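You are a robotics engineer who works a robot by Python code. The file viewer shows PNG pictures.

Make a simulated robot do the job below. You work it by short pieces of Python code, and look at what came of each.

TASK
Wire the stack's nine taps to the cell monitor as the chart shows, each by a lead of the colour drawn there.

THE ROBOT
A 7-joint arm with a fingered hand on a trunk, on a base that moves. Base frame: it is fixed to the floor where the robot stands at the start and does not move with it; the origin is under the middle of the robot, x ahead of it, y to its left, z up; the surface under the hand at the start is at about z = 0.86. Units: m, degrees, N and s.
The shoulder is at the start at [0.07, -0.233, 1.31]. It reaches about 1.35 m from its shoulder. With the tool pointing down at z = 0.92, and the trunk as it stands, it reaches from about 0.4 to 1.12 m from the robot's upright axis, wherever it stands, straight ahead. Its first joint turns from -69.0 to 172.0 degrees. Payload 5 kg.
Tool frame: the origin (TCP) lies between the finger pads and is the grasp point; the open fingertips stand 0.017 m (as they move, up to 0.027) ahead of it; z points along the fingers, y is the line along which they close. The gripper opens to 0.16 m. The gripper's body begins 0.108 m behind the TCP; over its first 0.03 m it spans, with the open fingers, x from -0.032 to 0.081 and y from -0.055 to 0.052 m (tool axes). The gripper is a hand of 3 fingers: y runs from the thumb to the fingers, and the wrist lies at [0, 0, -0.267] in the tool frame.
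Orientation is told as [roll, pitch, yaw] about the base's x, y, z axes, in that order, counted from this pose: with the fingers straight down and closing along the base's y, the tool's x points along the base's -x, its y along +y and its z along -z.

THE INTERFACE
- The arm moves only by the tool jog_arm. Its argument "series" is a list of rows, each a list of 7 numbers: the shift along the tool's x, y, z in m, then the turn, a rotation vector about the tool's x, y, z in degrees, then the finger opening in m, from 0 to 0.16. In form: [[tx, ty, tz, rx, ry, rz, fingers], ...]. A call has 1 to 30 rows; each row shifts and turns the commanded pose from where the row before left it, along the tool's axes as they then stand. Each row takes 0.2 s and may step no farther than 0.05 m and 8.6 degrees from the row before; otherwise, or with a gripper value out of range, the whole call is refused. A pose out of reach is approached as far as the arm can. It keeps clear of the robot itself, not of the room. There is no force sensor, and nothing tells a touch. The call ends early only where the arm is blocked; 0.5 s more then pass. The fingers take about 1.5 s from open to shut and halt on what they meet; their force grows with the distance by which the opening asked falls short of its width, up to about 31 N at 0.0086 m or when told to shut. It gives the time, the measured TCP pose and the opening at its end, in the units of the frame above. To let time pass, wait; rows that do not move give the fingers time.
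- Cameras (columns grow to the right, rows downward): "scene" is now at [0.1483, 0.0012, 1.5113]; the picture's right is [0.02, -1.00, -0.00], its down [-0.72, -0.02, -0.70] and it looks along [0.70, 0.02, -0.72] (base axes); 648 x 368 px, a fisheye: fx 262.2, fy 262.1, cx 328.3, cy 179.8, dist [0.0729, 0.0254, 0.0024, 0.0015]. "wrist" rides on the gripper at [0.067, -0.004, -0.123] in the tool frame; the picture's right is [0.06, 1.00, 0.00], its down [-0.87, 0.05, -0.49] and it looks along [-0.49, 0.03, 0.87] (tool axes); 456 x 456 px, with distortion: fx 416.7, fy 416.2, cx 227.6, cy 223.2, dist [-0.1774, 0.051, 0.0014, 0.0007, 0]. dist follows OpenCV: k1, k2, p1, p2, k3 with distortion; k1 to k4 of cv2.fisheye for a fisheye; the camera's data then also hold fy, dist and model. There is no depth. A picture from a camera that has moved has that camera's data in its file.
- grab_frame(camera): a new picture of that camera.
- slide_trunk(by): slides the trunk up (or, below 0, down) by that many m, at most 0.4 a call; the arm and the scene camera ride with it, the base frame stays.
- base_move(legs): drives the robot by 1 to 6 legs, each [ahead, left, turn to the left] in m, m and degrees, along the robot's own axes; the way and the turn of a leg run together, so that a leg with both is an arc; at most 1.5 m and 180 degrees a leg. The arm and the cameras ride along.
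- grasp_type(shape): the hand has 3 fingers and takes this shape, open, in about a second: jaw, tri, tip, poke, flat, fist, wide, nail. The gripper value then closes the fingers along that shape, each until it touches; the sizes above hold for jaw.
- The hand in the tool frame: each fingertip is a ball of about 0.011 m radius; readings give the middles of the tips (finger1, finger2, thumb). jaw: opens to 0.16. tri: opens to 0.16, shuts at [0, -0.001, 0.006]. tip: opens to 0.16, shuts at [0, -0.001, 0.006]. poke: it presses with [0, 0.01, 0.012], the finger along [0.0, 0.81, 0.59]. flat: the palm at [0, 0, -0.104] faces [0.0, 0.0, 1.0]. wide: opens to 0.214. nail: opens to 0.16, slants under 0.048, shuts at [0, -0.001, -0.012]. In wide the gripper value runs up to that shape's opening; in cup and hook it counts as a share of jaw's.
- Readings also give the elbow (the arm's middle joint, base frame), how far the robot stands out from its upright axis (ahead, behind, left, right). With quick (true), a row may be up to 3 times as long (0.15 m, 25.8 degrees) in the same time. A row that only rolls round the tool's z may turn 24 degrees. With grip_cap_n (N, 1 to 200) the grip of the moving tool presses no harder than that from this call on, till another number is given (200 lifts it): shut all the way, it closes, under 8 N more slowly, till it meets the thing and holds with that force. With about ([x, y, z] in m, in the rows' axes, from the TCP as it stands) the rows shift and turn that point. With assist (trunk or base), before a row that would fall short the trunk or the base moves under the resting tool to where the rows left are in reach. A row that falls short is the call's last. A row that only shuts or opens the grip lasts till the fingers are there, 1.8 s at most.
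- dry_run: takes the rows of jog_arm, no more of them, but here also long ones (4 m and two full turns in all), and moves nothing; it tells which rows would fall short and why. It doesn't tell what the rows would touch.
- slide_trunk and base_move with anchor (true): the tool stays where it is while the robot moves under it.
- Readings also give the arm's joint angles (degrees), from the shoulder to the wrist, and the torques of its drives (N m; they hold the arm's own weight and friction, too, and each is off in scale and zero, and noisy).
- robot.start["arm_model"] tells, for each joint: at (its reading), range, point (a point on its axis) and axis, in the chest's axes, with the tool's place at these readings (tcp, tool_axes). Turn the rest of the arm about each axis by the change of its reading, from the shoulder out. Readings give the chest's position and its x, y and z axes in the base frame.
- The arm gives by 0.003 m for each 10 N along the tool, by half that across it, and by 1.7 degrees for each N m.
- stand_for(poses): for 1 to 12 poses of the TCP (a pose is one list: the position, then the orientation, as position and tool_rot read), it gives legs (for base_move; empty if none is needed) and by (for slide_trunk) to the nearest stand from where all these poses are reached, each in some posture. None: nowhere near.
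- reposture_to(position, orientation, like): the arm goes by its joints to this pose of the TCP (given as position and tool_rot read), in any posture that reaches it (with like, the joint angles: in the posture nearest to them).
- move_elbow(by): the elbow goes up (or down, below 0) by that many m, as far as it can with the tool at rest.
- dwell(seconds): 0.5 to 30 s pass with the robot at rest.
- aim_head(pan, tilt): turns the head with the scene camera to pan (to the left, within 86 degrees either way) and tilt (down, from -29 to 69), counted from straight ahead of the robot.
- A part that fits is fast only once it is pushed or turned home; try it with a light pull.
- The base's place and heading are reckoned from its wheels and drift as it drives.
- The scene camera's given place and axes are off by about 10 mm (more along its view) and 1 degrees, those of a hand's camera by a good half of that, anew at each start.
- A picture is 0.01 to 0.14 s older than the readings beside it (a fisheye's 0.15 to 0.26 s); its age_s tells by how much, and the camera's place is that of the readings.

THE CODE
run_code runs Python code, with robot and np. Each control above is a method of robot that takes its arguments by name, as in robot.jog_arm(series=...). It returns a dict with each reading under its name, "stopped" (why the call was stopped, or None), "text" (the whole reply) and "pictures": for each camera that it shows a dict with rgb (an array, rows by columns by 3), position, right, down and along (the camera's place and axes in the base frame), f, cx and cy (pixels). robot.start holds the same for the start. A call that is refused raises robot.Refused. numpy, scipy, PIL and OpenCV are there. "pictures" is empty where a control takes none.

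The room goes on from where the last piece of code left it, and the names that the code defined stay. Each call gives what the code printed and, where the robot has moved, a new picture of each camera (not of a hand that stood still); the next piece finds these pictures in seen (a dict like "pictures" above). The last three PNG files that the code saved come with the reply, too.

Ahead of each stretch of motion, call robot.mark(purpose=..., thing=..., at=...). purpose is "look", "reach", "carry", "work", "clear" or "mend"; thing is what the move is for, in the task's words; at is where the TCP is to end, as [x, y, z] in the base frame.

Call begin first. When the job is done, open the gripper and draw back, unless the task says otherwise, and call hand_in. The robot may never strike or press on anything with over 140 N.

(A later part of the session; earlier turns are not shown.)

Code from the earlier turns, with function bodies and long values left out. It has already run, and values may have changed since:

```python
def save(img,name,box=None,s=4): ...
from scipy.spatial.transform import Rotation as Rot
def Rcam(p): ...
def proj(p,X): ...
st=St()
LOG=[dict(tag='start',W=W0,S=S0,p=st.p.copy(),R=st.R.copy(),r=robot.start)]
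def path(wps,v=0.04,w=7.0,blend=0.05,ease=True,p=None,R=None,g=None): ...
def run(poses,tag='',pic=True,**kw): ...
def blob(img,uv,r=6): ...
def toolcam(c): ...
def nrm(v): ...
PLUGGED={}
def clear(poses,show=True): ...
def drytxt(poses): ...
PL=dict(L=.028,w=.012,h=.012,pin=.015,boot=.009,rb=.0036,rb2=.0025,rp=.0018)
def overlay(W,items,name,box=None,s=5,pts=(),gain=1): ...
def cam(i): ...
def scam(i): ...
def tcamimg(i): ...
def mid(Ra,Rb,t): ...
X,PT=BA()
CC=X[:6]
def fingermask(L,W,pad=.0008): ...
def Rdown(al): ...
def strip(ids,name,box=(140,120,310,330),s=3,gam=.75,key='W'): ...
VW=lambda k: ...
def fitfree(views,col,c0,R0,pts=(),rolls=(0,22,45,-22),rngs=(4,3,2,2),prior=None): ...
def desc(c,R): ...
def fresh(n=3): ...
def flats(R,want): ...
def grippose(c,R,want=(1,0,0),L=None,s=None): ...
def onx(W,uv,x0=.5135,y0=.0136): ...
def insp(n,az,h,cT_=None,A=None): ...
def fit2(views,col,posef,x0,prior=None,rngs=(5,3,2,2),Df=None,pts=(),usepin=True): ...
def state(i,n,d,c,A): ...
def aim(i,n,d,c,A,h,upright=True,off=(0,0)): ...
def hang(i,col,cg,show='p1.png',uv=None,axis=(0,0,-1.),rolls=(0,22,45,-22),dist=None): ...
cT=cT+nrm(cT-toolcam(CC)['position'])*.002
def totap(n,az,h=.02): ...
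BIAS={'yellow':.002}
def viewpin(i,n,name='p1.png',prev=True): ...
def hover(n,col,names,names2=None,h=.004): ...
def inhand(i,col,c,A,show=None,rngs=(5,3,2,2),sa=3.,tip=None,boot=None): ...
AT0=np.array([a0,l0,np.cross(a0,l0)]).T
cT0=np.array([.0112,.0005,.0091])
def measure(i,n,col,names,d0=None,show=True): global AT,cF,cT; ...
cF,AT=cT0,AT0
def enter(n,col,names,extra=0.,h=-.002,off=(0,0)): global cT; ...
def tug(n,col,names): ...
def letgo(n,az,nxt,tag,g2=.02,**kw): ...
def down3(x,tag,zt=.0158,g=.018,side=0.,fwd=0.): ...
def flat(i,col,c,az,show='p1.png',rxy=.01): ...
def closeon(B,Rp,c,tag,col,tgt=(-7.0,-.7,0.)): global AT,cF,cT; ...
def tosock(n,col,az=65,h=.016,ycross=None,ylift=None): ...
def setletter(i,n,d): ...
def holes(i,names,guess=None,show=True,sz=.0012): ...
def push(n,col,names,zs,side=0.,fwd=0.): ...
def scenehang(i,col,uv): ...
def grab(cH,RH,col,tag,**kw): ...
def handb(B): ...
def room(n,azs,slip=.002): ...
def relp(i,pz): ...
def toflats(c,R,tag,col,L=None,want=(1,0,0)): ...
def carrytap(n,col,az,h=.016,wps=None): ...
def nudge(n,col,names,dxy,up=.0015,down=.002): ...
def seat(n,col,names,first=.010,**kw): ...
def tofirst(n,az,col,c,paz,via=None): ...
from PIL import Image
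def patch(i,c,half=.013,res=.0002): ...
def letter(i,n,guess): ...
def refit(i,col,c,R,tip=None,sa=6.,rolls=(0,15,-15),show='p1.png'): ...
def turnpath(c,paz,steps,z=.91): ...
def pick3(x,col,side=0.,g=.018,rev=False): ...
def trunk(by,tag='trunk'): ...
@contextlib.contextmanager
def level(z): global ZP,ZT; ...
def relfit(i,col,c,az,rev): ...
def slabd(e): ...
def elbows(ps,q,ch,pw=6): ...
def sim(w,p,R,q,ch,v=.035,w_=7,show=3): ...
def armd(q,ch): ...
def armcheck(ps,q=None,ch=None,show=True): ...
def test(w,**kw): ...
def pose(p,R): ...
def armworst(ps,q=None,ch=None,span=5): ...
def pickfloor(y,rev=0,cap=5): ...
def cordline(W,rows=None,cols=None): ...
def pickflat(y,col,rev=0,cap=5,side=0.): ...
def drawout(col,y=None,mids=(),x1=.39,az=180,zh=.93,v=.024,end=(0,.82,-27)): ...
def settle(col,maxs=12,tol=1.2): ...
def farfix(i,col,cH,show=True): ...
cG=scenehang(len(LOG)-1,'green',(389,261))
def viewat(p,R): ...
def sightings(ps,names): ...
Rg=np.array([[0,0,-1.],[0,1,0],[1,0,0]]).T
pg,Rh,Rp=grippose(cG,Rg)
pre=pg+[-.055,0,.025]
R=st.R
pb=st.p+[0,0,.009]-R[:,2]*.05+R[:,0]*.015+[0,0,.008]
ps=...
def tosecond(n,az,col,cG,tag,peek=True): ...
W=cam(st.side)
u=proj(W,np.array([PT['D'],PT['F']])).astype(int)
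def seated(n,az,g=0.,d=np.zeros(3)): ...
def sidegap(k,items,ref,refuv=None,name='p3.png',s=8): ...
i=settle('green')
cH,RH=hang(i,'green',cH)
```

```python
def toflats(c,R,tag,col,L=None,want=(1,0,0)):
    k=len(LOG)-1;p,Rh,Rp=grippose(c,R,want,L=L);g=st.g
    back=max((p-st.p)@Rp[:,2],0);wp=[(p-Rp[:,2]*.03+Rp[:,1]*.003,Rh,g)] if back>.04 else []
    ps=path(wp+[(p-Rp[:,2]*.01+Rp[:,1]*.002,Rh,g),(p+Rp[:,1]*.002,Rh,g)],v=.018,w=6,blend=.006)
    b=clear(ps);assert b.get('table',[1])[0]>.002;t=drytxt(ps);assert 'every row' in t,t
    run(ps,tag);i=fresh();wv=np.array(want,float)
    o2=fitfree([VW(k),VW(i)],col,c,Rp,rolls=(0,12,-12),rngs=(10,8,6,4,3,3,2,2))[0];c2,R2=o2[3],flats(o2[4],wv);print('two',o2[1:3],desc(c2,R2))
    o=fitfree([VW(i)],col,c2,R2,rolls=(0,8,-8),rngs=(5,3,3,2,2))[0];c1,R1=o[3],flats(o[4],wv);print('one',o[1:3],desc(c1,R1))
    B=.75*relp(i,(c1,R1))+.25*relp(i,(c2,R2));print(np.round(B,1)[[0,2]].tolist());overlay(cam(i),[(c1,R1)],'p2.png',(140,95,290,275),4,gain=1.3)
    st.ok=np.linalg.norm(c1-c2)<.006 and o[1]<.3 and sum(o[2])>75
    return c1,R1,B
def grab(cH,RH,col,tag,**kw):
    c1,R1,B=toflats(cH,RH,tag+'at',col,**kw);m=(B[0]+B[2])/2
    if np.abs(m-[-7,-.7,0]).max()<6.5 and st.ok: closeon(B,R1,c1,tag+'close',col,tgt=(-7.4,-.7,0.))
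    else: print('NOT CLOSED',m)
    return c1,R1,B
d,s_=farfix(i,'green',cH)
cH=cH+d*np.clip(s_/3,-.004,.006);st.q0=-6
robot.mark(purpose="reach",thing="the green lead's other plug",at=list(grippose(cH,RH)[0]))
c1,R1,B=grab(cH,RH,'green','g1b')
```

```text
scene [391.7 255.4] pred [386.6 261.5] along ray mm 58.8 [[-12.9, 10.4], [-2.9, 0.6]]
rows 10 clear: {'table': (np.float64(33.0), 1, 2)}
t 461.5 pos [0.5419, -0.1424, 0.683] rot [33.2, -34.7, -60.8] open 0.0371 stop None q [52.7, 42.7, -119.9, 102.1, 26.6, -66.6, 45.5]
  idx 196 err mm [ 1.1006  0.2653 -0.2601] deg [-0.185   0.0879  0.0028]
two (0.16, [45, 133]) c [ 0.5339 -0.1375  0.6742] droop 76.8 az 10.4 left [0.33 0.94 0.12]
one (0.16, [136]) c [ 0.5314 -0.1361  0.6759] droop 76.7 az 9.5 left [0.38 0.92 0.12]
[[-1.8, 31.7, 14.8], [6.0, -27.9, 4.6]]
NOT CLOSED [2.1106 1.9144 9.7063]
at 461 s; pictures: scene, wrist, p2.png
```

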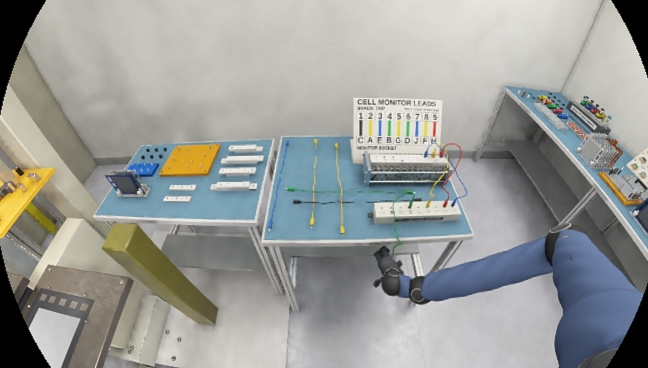

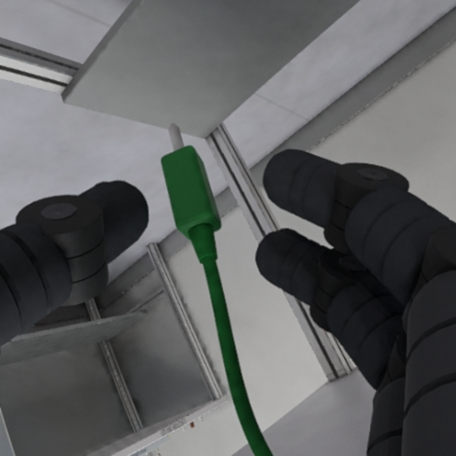

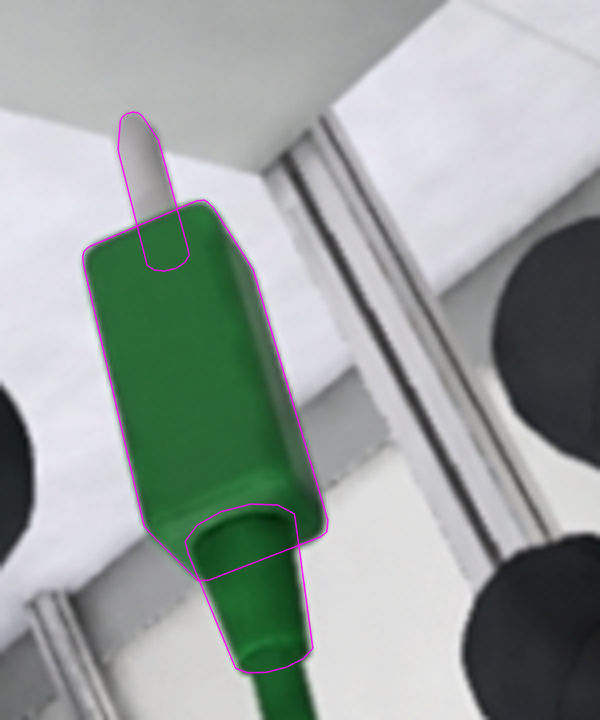

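```python
closeon(B,R1,c1,'g1bclose','green',tgt=(-7.6,-.7,0.))
room('6',[290,300,310])
```

```text
shift [-9.7 -2.6 -9.7]
t 463.5 pos [0.5308, -0.1413, 0.691] rot [33.2, -34.6, -60.7] open 0.0054 stop None q [53.4, 42.9, -121.7, 103.8, 29.5, -67.8, 43.9]
  idx 197 err mm [1.9067 0.2698 0.5019] deg [-0.0978  0.1366  0.103 ]
[[0.0147, 0.0133, 0.0057], [-0.0147, 0.0083, 0.0064], [0.0004, -0.0177, 0.005]]
in hand 0.15 [73] [11.3 -2.8 10. ] axis [ 0.467 -0.279  0.839] turn [ 4.4 -0.8  9.3] tip [ 24.6 -10.7  33.8] balls [[-6.6, 15.7, 1.1], [-5.2, -18.4, -0.1]]
290 {'panel': [6, 6, 7], '8': [34, 34, 35], '7': [-1, 1, 4], '9': [70, 70, 70]}
300 {'panel': [6, 6, 7], '8': [36, 37, 38], '7': [1, 4, 8], '9': [71, 72, 73]}
310 {'panel': [6, 6, 7], '8': [38, 39, 42], '7': [4, 8, 12], '9': [73, 74, 76]}
at 463 s; pictures: scene, wrist, p1.png
```

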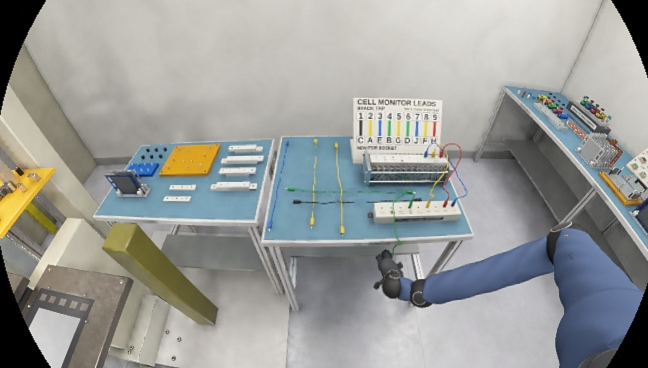

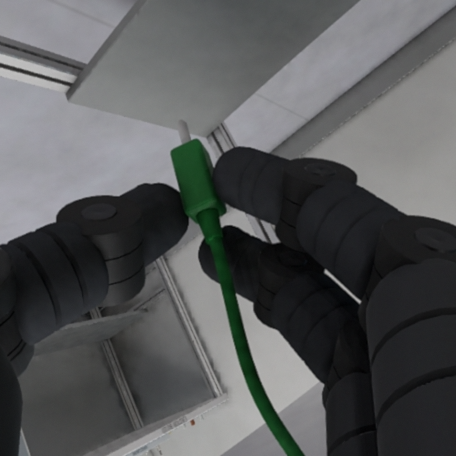

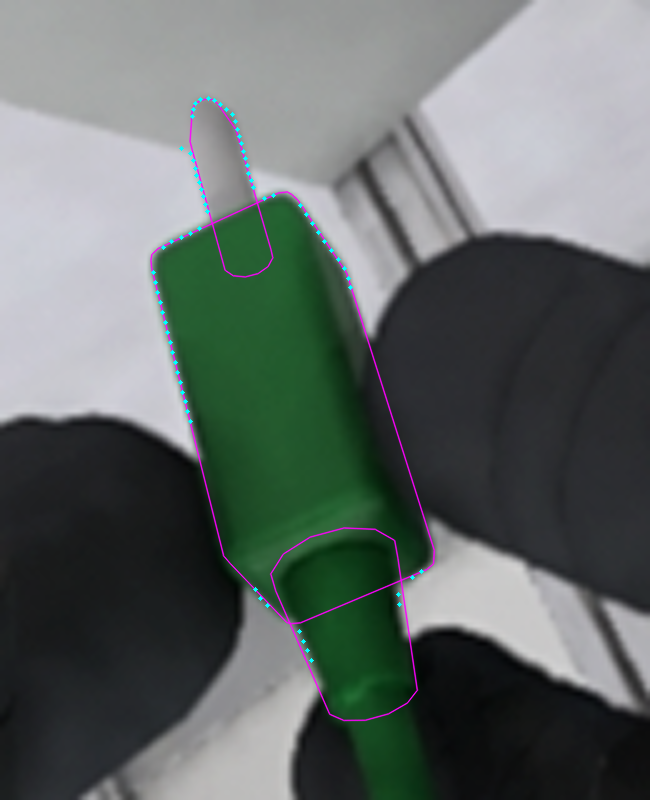

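```python
def finish(col,tag):
    global cT,AT,cF
    r=run([(st.p,st.R,0.)]*3,tag,grip_cap_n=200);print(r['fingertips'])
    i=fresh();cF,AT=inhand(i,col,cT0,AT0,show='p1.png',rngs=(8,5,3,3,2,2));cT=cF+nrm(cF-toolcam(CC)['position'])*BIAS.get(col,.002)
finish('green','g1bclose');room('6',[290,300,310])
```

```text
t 464.2 pos [0.5308, -0.1414, 0.6909] rot [33.2, -34.6, -60.7] open 0.0044 stop None q [53.4, 42.9, -121.7, 103.8, 29.5, -67.8, 43.9]
  idx 198 err mm [1.9067 0.1698 0.4019] deg [-0.0978  0.1366  0.103 ]
[[0.0147, 0.0133, 0.0057], [-0.0158, -0.0012, 0.0013], [0.0002, -0.0098, 0.0019]]
in hand 0.16 [70] [10.3 -0.8  9.1] axis [ 0.347 -0.437  0.83 ] turn [ 2.5 -1.8 -2.1] tip [ 20.1 -13.2  32.6] balls [[-7.4, 13.2, 0.8], [-5.5, -14.2, 0.0]]
290 {'panel': [6, 4, 1], '8': [38, 35, 32], '7': [5, 0, -1], '9': [73, 70, 68]}
300 {'panel': [6, 4, 1], '8': [36, 34, 34], '7': [2, -1, 2], '9': [71, 69, 69]}
310 {'panel': [6, 4, 1], '8': [34, 35, 37], '7': [0, -1, 5], '9': [69, 70, 72]}
at 464 s; pictures: scene, wrist, p1.png
```

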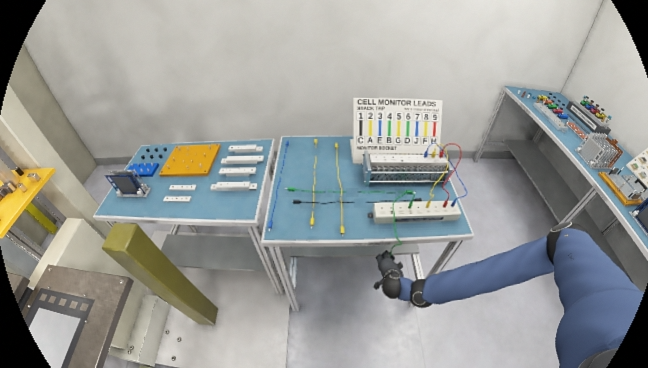

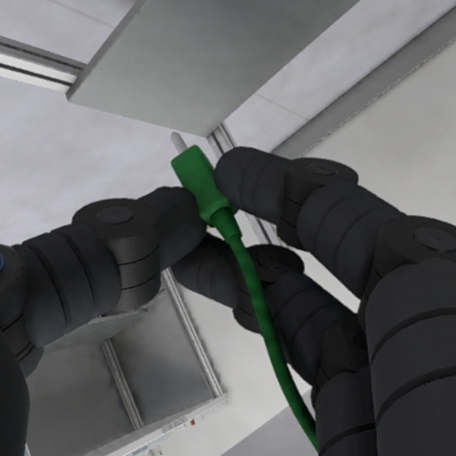

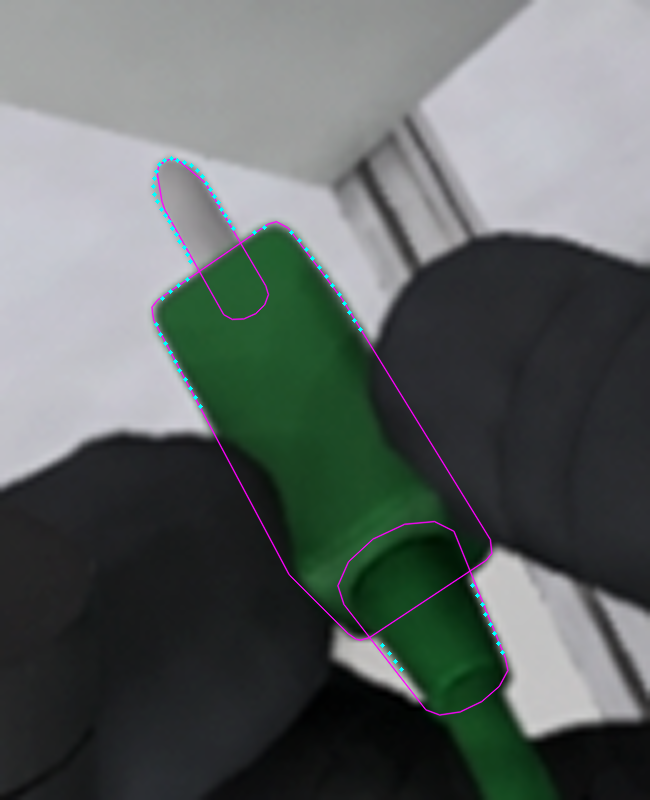

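```python
st.q0=-6.4
room('6',[260,270,280,285,295,320,330,340,350])
for az in (270,280,295,330):
    print(az,drytxt(path(totap('6',az,.016),v=.037,w=6,blend=.04))[:120])
print(LOG[106]['r']['fingertips'],LOG[79]['r']['fingertips'])
```

```text
260 {'panel': [6, 4, 1], '8': [45, 39, 33], '7': [13, 6, -1], '9': [79, 73, 67]}
270 {'panel': [6, 4, 1], '8': [44, 38, 32], '7': [11, 4, -2], '9': [78, 72, 67]}
280 {'panel': [6, 4, 1], '8': [41, 36, 32], '7': [9, 2, -3], '9': [76, 71, 67]}
285 {'panel': [6, 4, 1], '8': [40, 35, 32], '7': [7, 1, -2], '9': [74, 70, 67]}
295 {'panel': [6, 4, 1], '8': [37, 34, 33], '7': [4, -1, 0], '9': [72, 69, 68]}
320 {'panel': [6, 4, 1], '8': [33, 36, 40], '7': [-2, 1, 9], '9': [68, 71, 75]}
330 {'panel': [6, 4, 1], '8': [33, 38, 40], '7': [-3, 4, 8], '9': [68, 73, 74]}
340 {'panel': [6, 4, 1], '8': [34, 39, 37], '7': [-1, 6, 4], '9': [69, 71, 69]}
350 {'panel': [6, 4, 1], '8': [34, 32, 30], '7': [1, 2, 1], '9': [66, 64, 62]}
270 would fall short: row 13, 14, 15, 16, 17, 18, 19 (row 13: joint 6 at its end (1 is at the shoulder); short by 0.02 m and
280 would fall short: row 13, 14, 15, 16, 17, 18, 19 (row 13: joint 6 at its end (1 is at the shoulder); short by 0.006 m an
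295 would fall short: row 15, 16, 17, 18 (row 15: joint 6 at its end (1 is at the shoulder); short by 0.007 m and 1.0 degree
330 every row is in reach
[[0.0153, 0.0149, 0.0064], [-0.0141, 0.0008, 0.0028], [0.0001, -0.007, 0.0014]] [[0.015, 0.0162, 0.0059], [-0.0152, 0.001, 0.0025], [0.0006, -0.0068, 0.0015]]
at 464 s; pictures: scene, wrist
```

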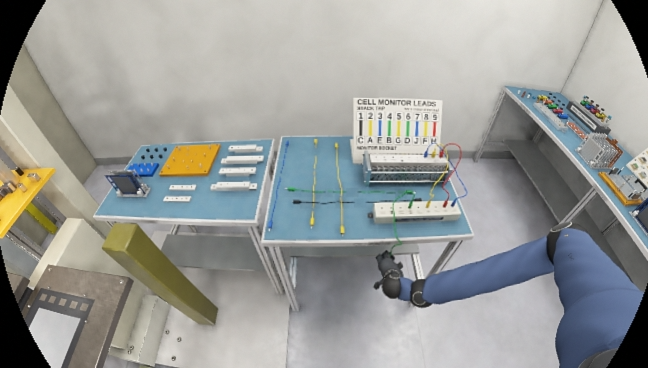

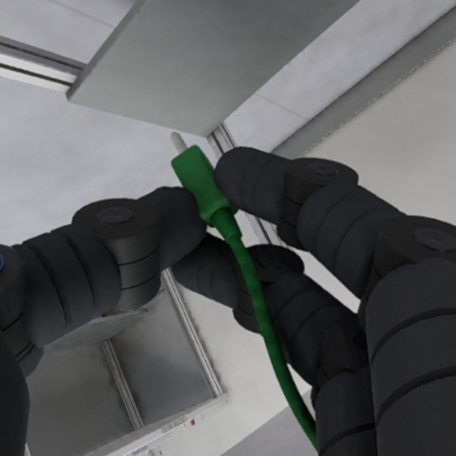

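```python
def totap(n,az,h=.016):
    pI,RI=insp(n,az,h);p0=st.p;Rv=Rdown(135);x0=min(p0[0]-.04,.465)
    return [((x0,p0[1],p0[2]+.03),None,None),((x0-.015,p0[1],.92),mid(st.R,Rv,.5),None),((.52,(p0[1]*2+pI[1])/3,1.12),mid(Rv,RI,.3),None),((.70,(p0[1]+2*pI[1])/3+.01,1.18),mid(Rv,RI,.85),None),(pI+[-.012,.008,.06],RI,None),(pI,RI,None)]
carrytap('6','green',292)
```

```text
rows 27 clear: {'strip': (np.float64(32.9), 26, 3), 'table': (np.float64(26.6), 4, 2), 'p7': (np.float64(22.9), 26, 2)}
t 472.4 pos [0.8603, -0.2599, 1.0298] rot [27.5, -20.2, -105.6] open 0.0042 stop None q [97.8, 28.6, -122.1, 78.1, -69.0, -21.3, 151.4]
  idx 199 err mm [2.0524 0.3948 0.6238] deg [ 0.1865  0.2002 -0.0406]
at 472 s; pictures: scene, wrist, p1.png, p2.png
```

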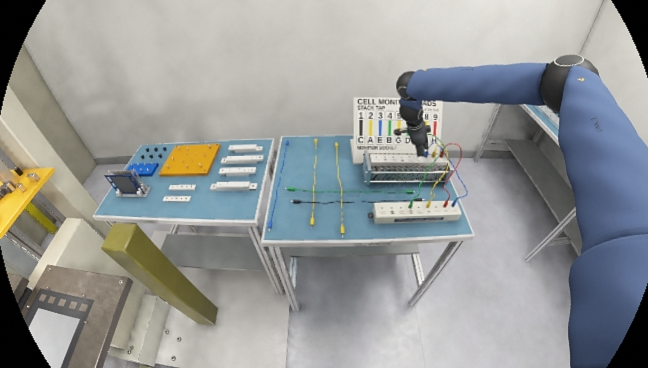

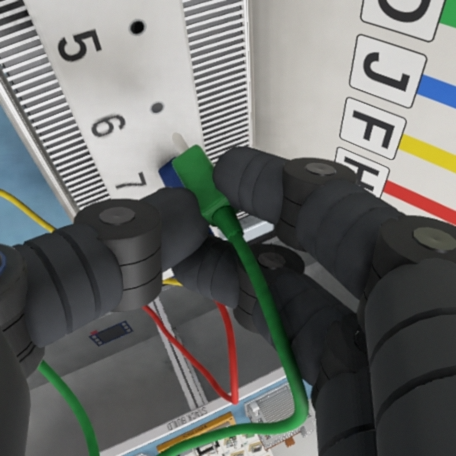

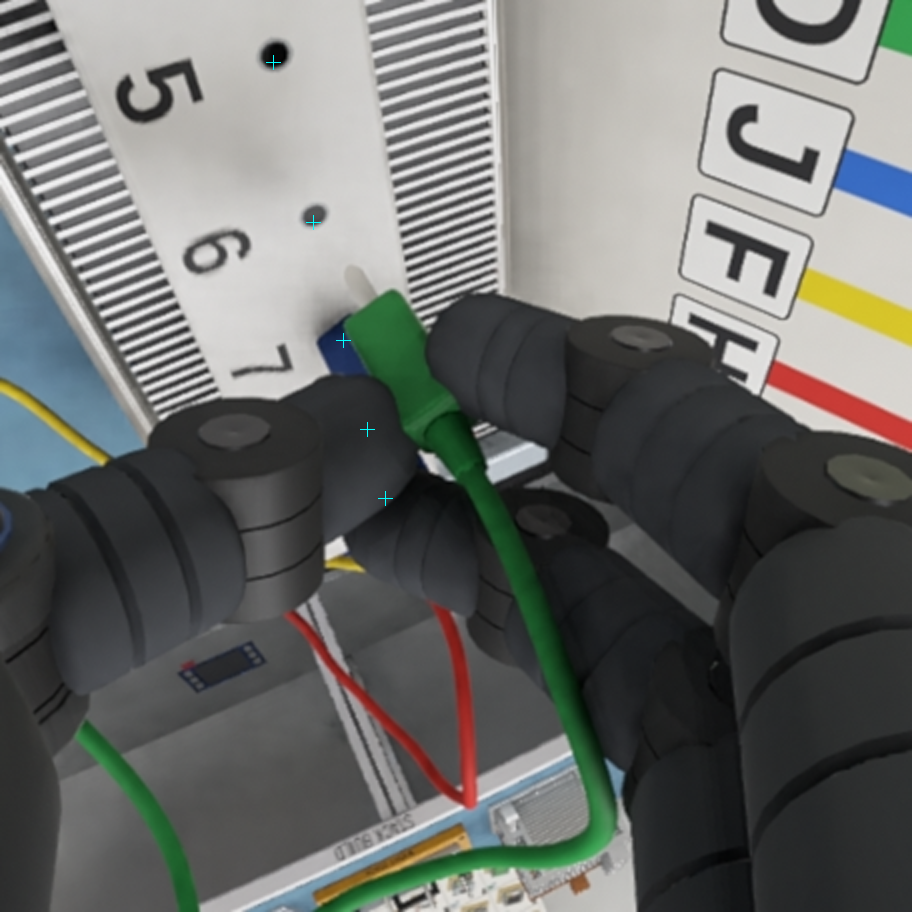

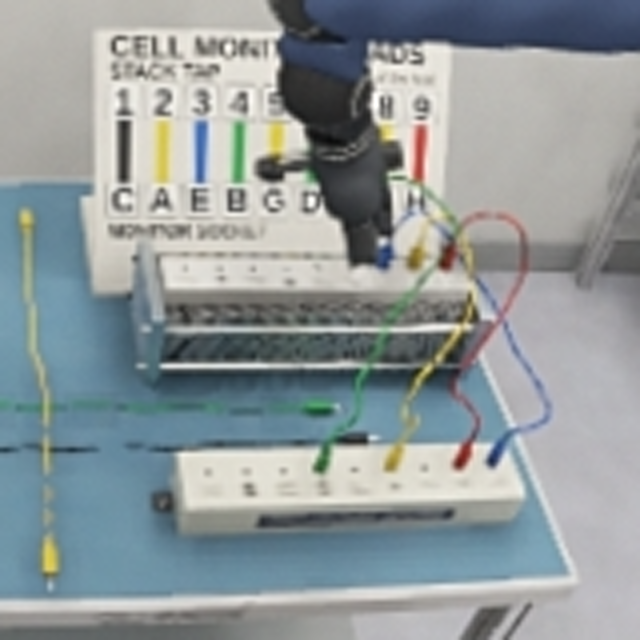

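```python
hover('6','green','56')
```

```text
5 [137.   27.1] area 146 contrast 190
   6 [156.7 107.4] area 96 contrast 141
  offset mm [ 0.53  1.14 -0.38] res [[-0.0, -0.1], [0.1, 0.2]]
in hand 0.26 [67] [10.7 -0.4  8.7] axis [ 0.322 -0.437  0.84 ] turn [ 0.4 -1.4 -0.8] tip [ 19.8 -12.8  32.5] balls [[-7.2, 12.6, 1.2], [-5.0, -14.8, 0.6]]
tip-hole mm [ 1.2 -1.3 16.7] tilt deg [-0.3 -1.3]
rows 3 clear: {'stack': (np.float64(30.0), 2, 3), 'strip': (np.float64(20.0), 2, 3), 'p8': (np.float64(36.4), 2, 2), 'p7': (np.float64(10.2), 2, 2)}
t 473.5 pos [0.8586, -0.2586, 1.0159] rot [27.8, -19.0, -105.6] open 0.0037 stop None q [96.8, 29.2, -121.7, 78.3, -67.6, -21.9, 151.5]
  idx 200 err mm [ 1.7929  1.307  -0.4526] deg [-0.0619 -0.0827  0.0617]
   5 [153.7  48.2] area 152 contrast 177
   6 [172.1 129.8] area 102 contrast 126
  offset mm [ 0.39  0.98 -0.32] res [[-0.1, -0.1], [0.2, 0.1]]
in hand 0.17 [61] [10.  -2.8  8.5] axis [ 0.346 -0.43   0.834] turn [-5.4  1.   1.1] tip [ 19.8 -15.   32.2] balls [[-6.1, 13.0, 1.2], [-6.3, -11.4, -0.6]]
tip-hole mm [-2.5  1.1  2.8] tilt deg [0.8 1.1]
at 473 s; pictures: scene, wrist, p1.png
```

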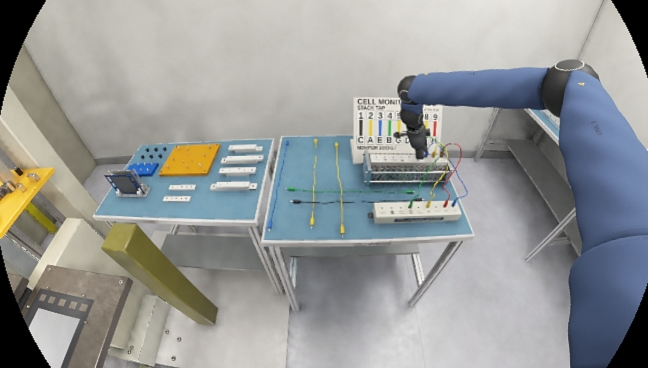

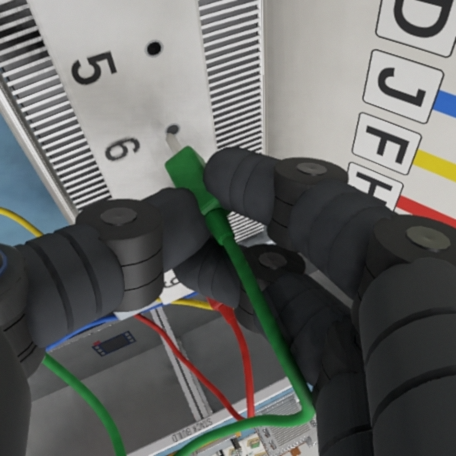

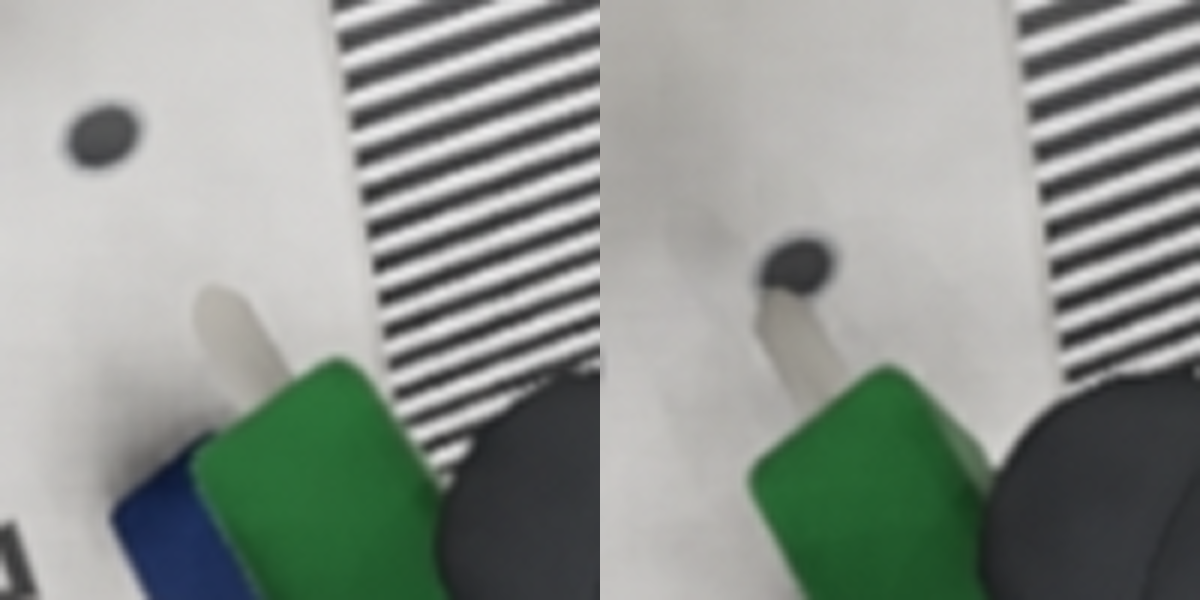

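```python
for k in (198,199,200): print(LOG[k]['r']['fingertips'],LOG[k]['r']['opening'])
i=len(LOG)-1
Wn=robot.grab_frame(camera='wrist')['pictures']['wrist']
T=tcamimg(i);occ=fingermask(LOG[i],None,.001)
out=fitfree([(T,occ)],'green',cF,AT,rolls=(0,-10,-20,10),rngs=(4,3,3,2,2))
for o in out: print(o[1:3],np.round(o[3]*1e3,1),np.round(o[4][:,0],3),np.round(np.degrees(Rot.from_matrix(AT0.T@o[4]).as_rotvec()),1))
a=[overlay(tcamimg(199),[],None,(145,115,265,265),5,gain=1.3),overlay(T,[(out[0][3],out[0][4])],None,(145,115,265,265),5,gain=1.3)]
Image.fromarray(np.concatenate(a,1)).save('p1.png')
```

```text
[[0.0147, 0.0133, 0.0057], [-0.0158, -0.0012, 0.0013], [0.0002, -0.0098, 0.0019]] 0.0044
[[0.0147, 0.0133, 0.0057], [-0.0158, -0.0012, 0.0013], [0.0002, -0.0098, 0.0019]] 0.0042
[[0.0153, 0.0103, 0.0058], [-0.0152, 0.0, 0.0017], [0.001, -0.0091, 0.0015]] 0.0037
(0.13, [39]) [11.7 -2.7  5.7] [ 0.253 -0.406  0.878] [-1.9 -7.9 -3.7]
(0.16, [61]) [ 9.9 -2.8  8.8] [ 0.35  -0.432  0.832] [-2.6 -1.8 -1.8]
(0.17, [62]) [ 9.9 -2.8  8.7] [ 0.345 -0.43   0.835] [-2.6 -2.1 -1.9]
(0.17, [62]) [ 9.9 -2.8  8.8] [ 0.35  -0.432  0.831] [-2.6 -1.8 -1.8]
at 473 s; pictures: p1.png
```

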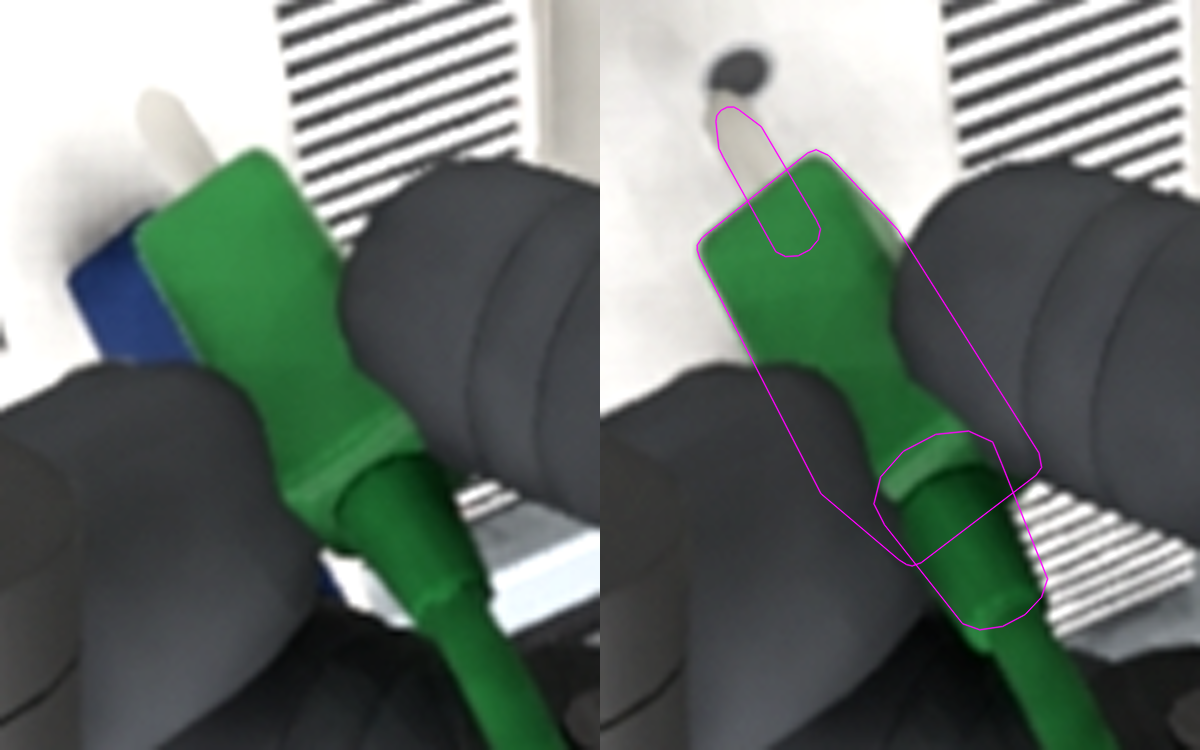

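```python
p,R=aim(i,'6',st.d,cT,AT,.0025)
r=run([(p,R,0)],'6hov2');i=fresh();d=measure(i,'6','green','5',st.d);e=state(i,'6',d,cT,AT)[0];print(r['fingertips'])
if np.hypot(e[0],e[1])<.0016: enter('6','green','5')
else: viewpin(i,'6')
```

```text
tip-hole mm [-2.5  1.1  2.8] tilt deg [0.8 1.1]
t 474.6 pos [0.8625, -0.259, 1.0151] rot [27.0, -20.2, -105.3] open 0.0031 stop None q [96.7, 28.2, -121.9, 76.8, -68.6, -21.1, 150.7]
  idx 201 err mm [ 2.6082  1.24   -1.0834] deg [0.0938 0.2049 0.092 ]
   5 [148.3  47.4] area 160 contrast 172
  offset mm [ 1.07  0.7  -0.  ] res [[-0.0, 0.0]]
in hand 0.12 [62] [10.  -2.8  8.6] axis [ 0.343 -0.428  0.836] turn [-0.1 -0.2  0. ] tip [ 19.7 -15.   32.3] balls [[-6.1, 13.0, 1.2], [-6.3, -11.4, -0.6]]
tip-hole mm [-0.4 -0.4  2.1] tilt deg [-0.1 -0.1]
[[0.0153, 0.0103, 0.0058], [-0.015, -0.0005, 0.0021], [0.001, -0.0091, 0.0015]]
tip-hole mm [-0.4 -0.4  2.1] tilt deg [-0.1 -0.1]
move [ 0.4  0.4 -4.1]
t 475.8 pos [0.861, -0.2609, 1.0128] rot [27.0, -20.2, -105.3] open 0.0031 stop None q [96.3, 28.1, -121.8, 76.5, -68.4, -21.3, 150.6]
  idx 202 err mm [ 0.6624 -1.0945  0.6912] deg [0.0938 0.2049 0.092 ]
   5 [149.7  53.9] area 163 contrast 184
  offset mm [ 0.17 -0.33  0.  ] res [[-0.0, -0.0]]
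in hand 0.15 [67] [ 9.7 -2.7  8.6] axis [ 0.382 -0.44   0.813] turn [0.2 2.6 0.7] tip [ 20.5 -15.2  31.7] balls [[-5.9, 13.2, 0.6], [-6.3, -11.2, -1.1]]
[[0.0153, 0.0103, 0.0058], [-0.015, -0.0005, 0.0021], [0.001, -0.0091, 0.0015]] [61.72, 1.62, 7.83, -4.41, 0.71, -0.9, 0.42]
at 476 s; pictures: scene, wrist, p1.png
```

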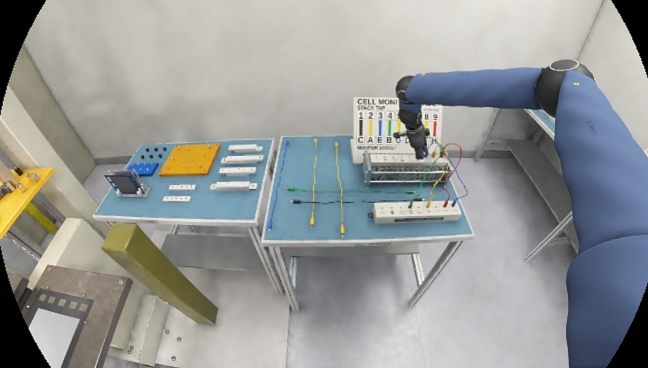

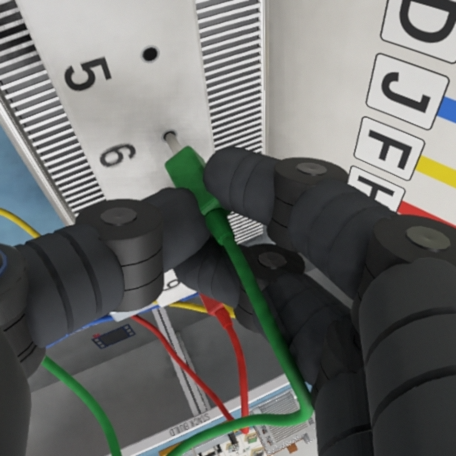

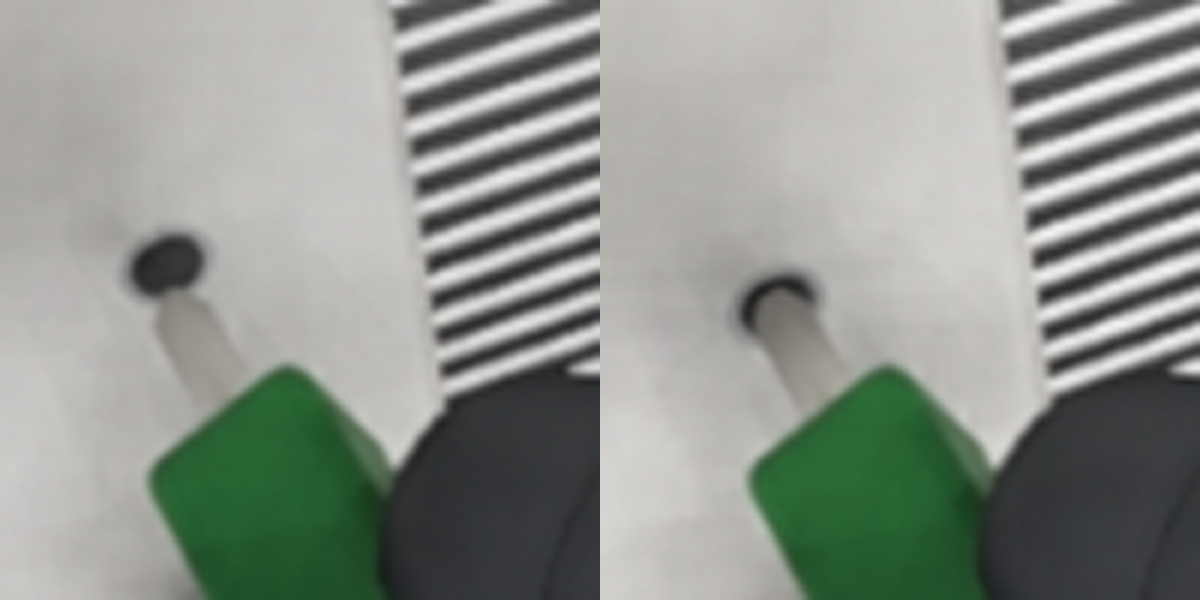

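```python
st.cA=(cF,AT)
g=seat('6','green','5',first=.011);print(g)
```

```text
t 476.8 pos [0.8624, -0.2598, 1.0037] rot [27.0, -20.2, -105.4] open 0.0031 stop None q [95.6, 28.0, -121.8, 76.1, -67.9, -21.7, 150.5]
  idx 203 err mm [2.0624 0.0055 2.5912] deg [ 0.094   0.2048 -0.008 ]
[[0.0153, 0.01, 0.0055], [-0.015, -0.0005, 0.0021], [0.001, -0.0091, 0.0015]] [55.6, 3.24, 9.06, -3.48, 1.08, -0.67, -0.04]
gap mm 5.9 tilt [0.  0.1] lat [0.2 0.1] 0.11 [32] 16
t 477.6 pos [0.8603, -0.2595, 0.9949] rot [27.1, -20.2, -105.5] open 0.0038 stop None q [94.7, 27.8, -121.6, 75.4, -67.4, -22.1, 150.2]
  idx 204 err mm [-0.0376  0.3055  8.0543] deg [ 0.0691  0.1143 -0.0734]
[[0.015, 0.0094, 0.0059], [-0.015, -0.0005, 0.0021], [0.0007, -0.0083, 0.0009]] [45.5, 0.97, 7.05, -1.94, 2.66, 1.21, 0.42]
gap mm -0.5 tilt [-0.7 -0.1] lat [ 0. -0.] 0.08 [27] 13
t 478.3 pos [0.8624, -0.2593, 0.9954] rot [26.9, -20.2, -105.2] open 0.0037 stop None q [94.9, 28.0, -121.4, 75.7, -67.8, -22.0, 150.1]
  idx 205 err mm [ 2.0624  0.5055 -1.    ] deg [0.1184 0.2955 0.1574]
[61.81, 1.75, 8.42, -5.66, 1.18, -1.62, 0.54]
gap mm -0.2 tilt [-0.5 -0.1] lat [0. 0.] 0.07 [31] 15
-0.00019709350070132886
at 478 s; pictures: scene, wrist, p2.png, p1.png
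```

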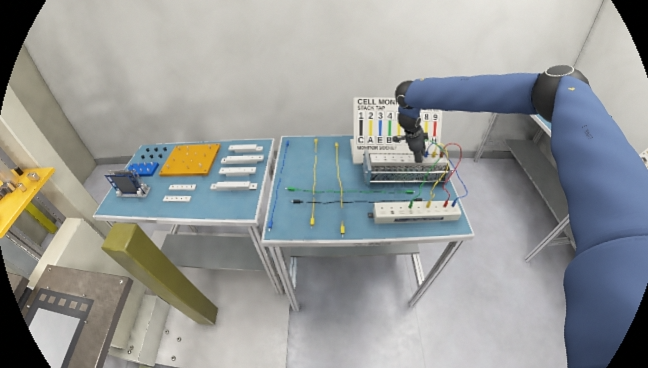

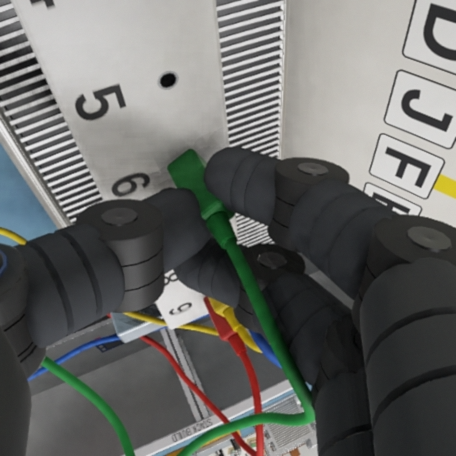

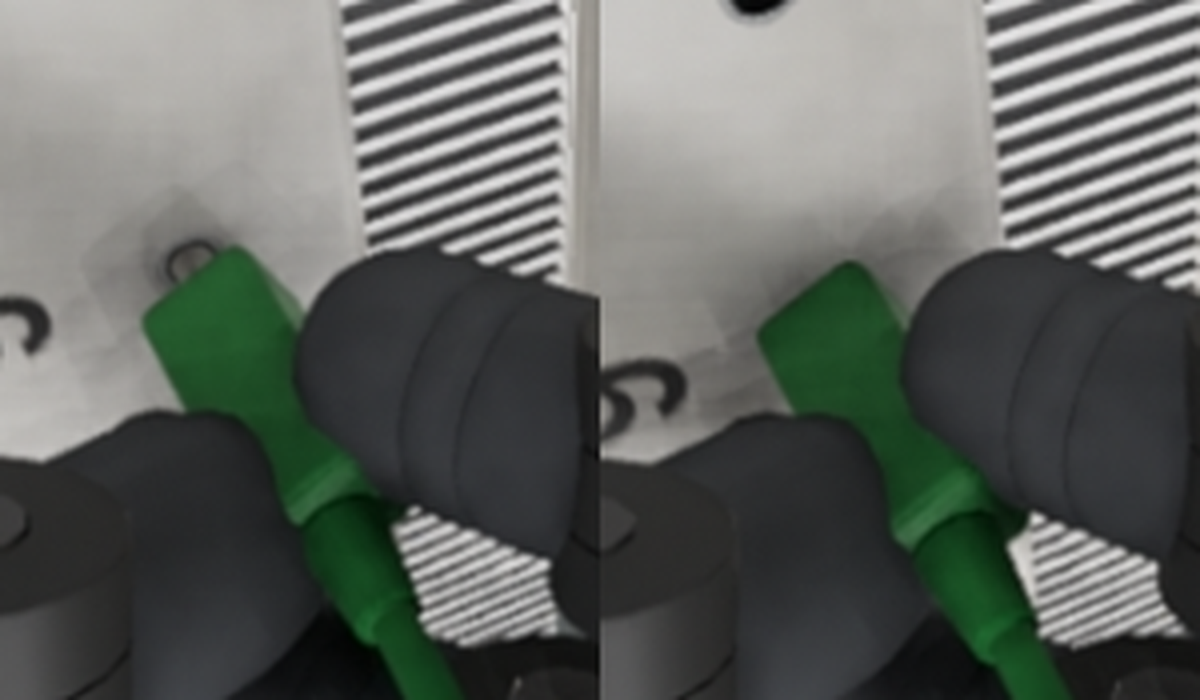

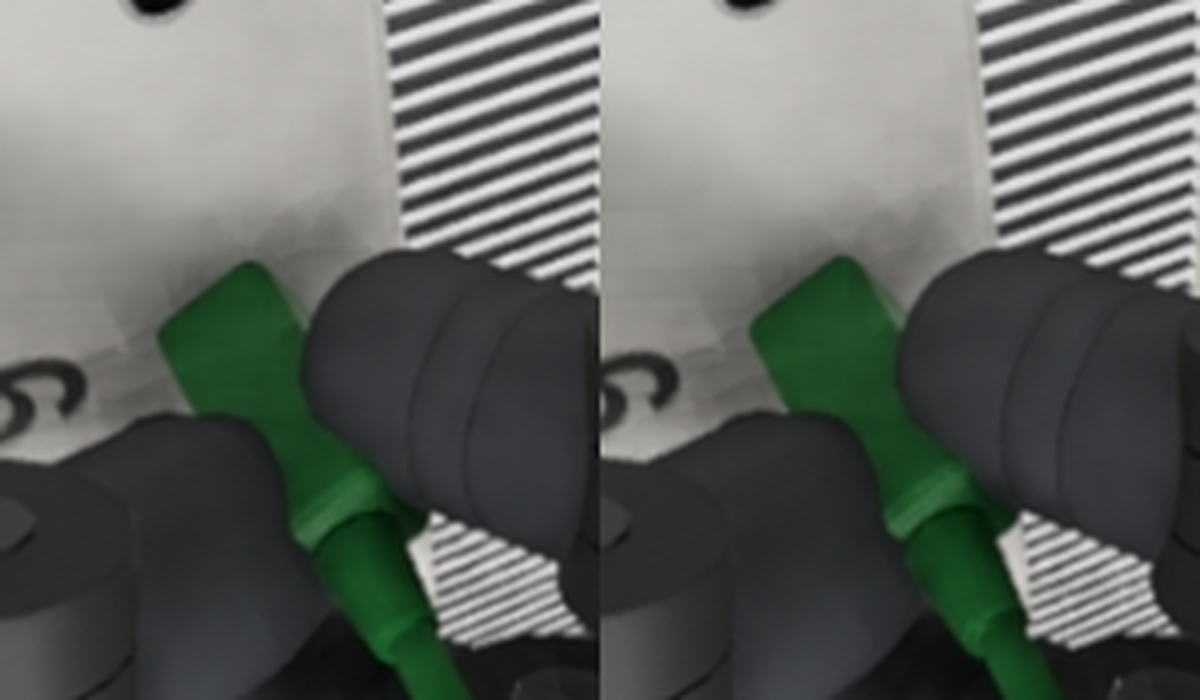

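```python
def letgo(n,az,nxt,tag,g2=.02,**kw):
    """open a little in place, slide off along the fingers"""
    p=st.p.copy();R=st.R
    robot.mark(purpose="clear",thing="the plug in %s %s"%('tap' if n.isdigit() else 'socket',n),at=list(p-R[:,2]*.05+R[:,0]*.015))
    ps=[(p,R,.012)]+path([(p-R[:,2]*.012+R[:,0]*.004+[0,0,.002],R,.017),(p-R[:,2]*.05+R[:,0]*.015+[0,0,.008],R,g2)],v=.018,p=p,g=.012,blend=.008)
    run(ps,tag,pic=nxt is None);PLUGGED[n]=az
x,y=tofirst('6',292,'yellow',[.562,.062],183)
```

```text
t 480.4 pos [0.8471, -0.2266, 1.0409] rot [27.2, -20.2, -105.2] open 0.0174 stop None q [97.9, 27.3, -119.9, 80.0, -72.6, -21.5, 154.4]
  idx 206 err mm [ 0.9591 -1.2833 -0.0237] deg [0.044  0.024  0.2611]
rows 19 clear: {'table': (np.float64(31.6), 18, 1)}
t 484.8 pos [0.5605, 0.0659, 0.9103] rot [0.0, 0.0, 2.7] open 0.0174 stop None q [94.0, 19.5, -122.8, 102.6, -58.6, -3.0, 78.5]
  idx 207 err mm [-0.   1.9  0.3] deg [ 0.   0.  -0.3]
flat [  0.5601   0.0617 181.8829] [120] 0.51 score 0.99 | free z [  0.559    0.0617   0.8709 181.7839] 0.3
at 485 s; pictures: scene, wrist, p2.png, p3.png, p1.png
```

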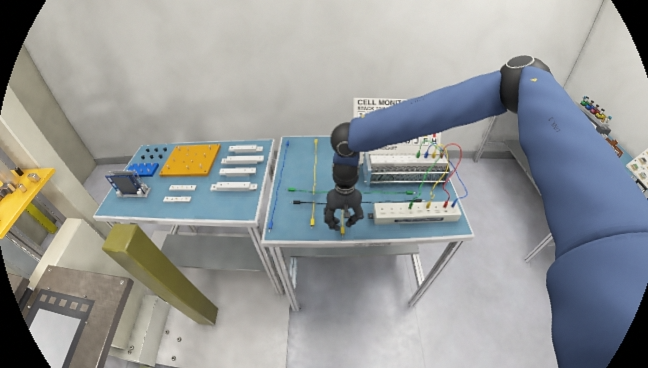

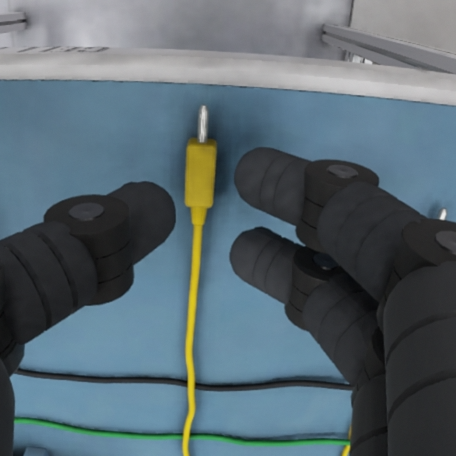

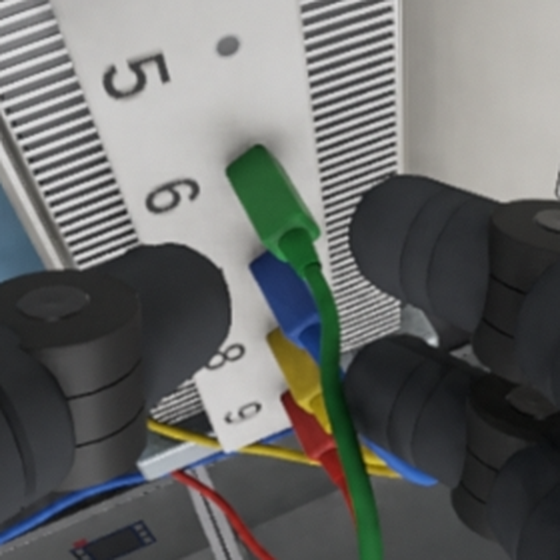

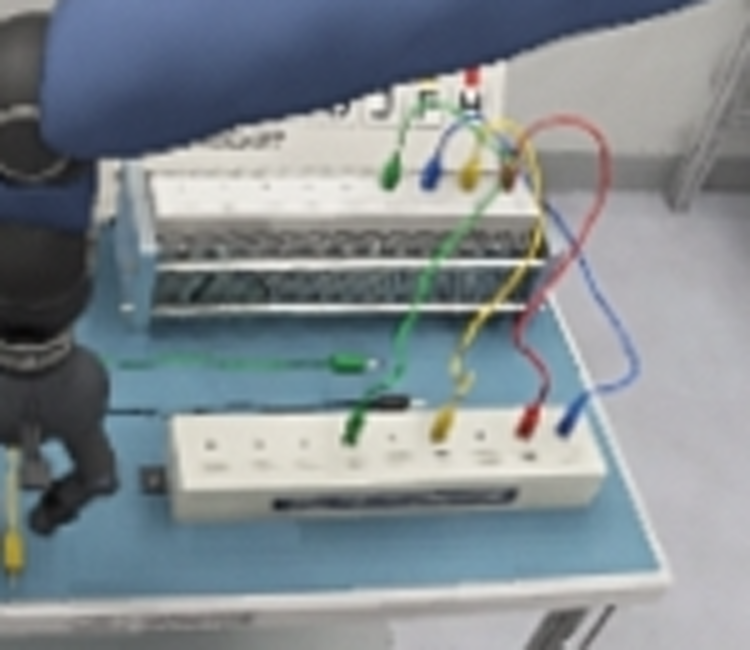

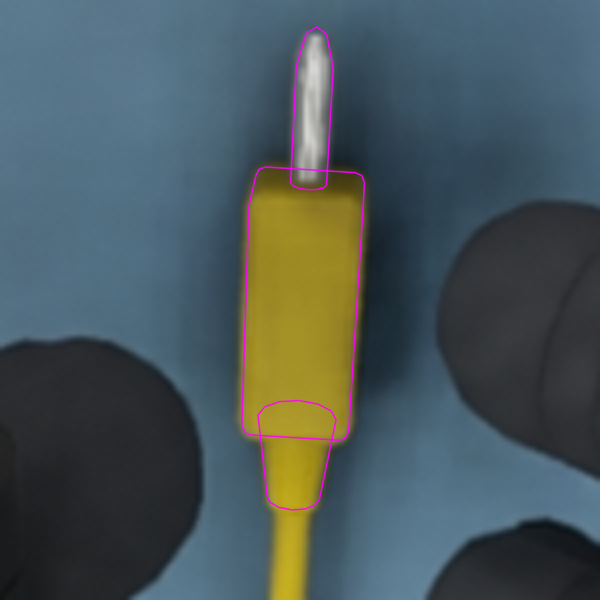

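```python
if pick3(x,'yellow'):
    r=LOG[-1]['r'];B=np.array(r['fingertips']);gp=(B[0,1]+B[1,1])/2-B[2,1];print('gap',gp)
    if .028<gp<.0345:
        cg=drawout('yellow',zh=.92);i=settle('yellow');cH,RH=hang(i,'yellow',cg)
```

```text
rows 4 clear: {'table': (np.float64(-1.2), 3, 1)}
t 485.8 pos [0.5604, 0.062, 0.8791] rot [0.1, 0.3, 1.8] open 0.0178 stop None q [91.4, 19.4, -123.3, 100.7, -57.5, -4.4, 77.7]
  idx 208 err mm [0.5428 0.6567 1.8967] deg [ 0.0903  0.3031 -0.0832]
[[0.0149, 0.0205, 0.0072], [-0.0152, 0.0202, 0.0055], [0.0, -0.0205, 0.005]] ball heights [ 8.8 10.3 10.9]
flat [  0.5597   0.062  182.2006] [143] 0.18 score 0.90 | free z [  0.5598   0.062    0.8674 182.2016] 0.17
[[14.2, -20.0, 3.2], [-15.9, -19.5, 4.7], [-0.4, 21.1, 5.3]]
axial -0.7 height -0.7 lateral -0.0
t 486.9 pos [0.5611, 0.0608, 0.8787] rot [-0.2, 0.2, 1.9] open 0.0076 stop None q [91.5, 19.4, -123.4, 100.7, -57.7, -4.5, 77.7]
  idx 209 err mm [ 1.9633 -0.491   1.4967] deg [-0.2065  0.1933  0.0174]
[[0.0152, 0.0133, 0.0057], [-0.0149, 0.0143, 0.0063], [0.0001, -0.0161, 0.0047]] 0.0076
gap 0.0299
rows 13 clear: {'table': (np.float64(10.1), 0, 1)}
t 490.0 pos [0.3947, 0.0622, 0.8216] rot [0.2, -26.6, -0.1] open 0.0072 stop None q [80.3, 13.5, -131.0, 123.0, -67.4, -56.0, 111.5]
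  idx 210 err mm [2.7645 0.909  1.6   ] deg [ 0.1789  0.3998 -0.0098]
[[0.0152, 0.0133, 0.0057], [-0.0149, 0.0143, 0.0063], [0.0001, -0.0161, 0.0047]] 0.0072
t 491.4 pos [0.395, 0.0621, 0.8217] rot [0.1, -26.6, -0.1] open 0.0339 stop None q [80.3, 13.4, -131.0, 122.9, -67.5, -56.0, 111.6]
  idx 211 err mm [3.0645 0.809  1.7   ] deg [ 0.0896  0.3999 -0.0549]
spread px 0.2
   (0.13, [69]) c [0.4742 0.0633 0.7342] droop 85.3 az 173.0 left [-0.35  0.94  0.04]
   (0.14, [69]) c [0.4741 0.0633 0.7343] droop 85.4 az 172.8 left [-0.35  0.94  0.04]
   (0.14, [69]) c [0.4742 0.0633 0.7342] droop 85.3 az 173.0 left [-0.35  0.94  0.04]
at 494 s; pictures: scene, wrist, p2.png, p1.png
```

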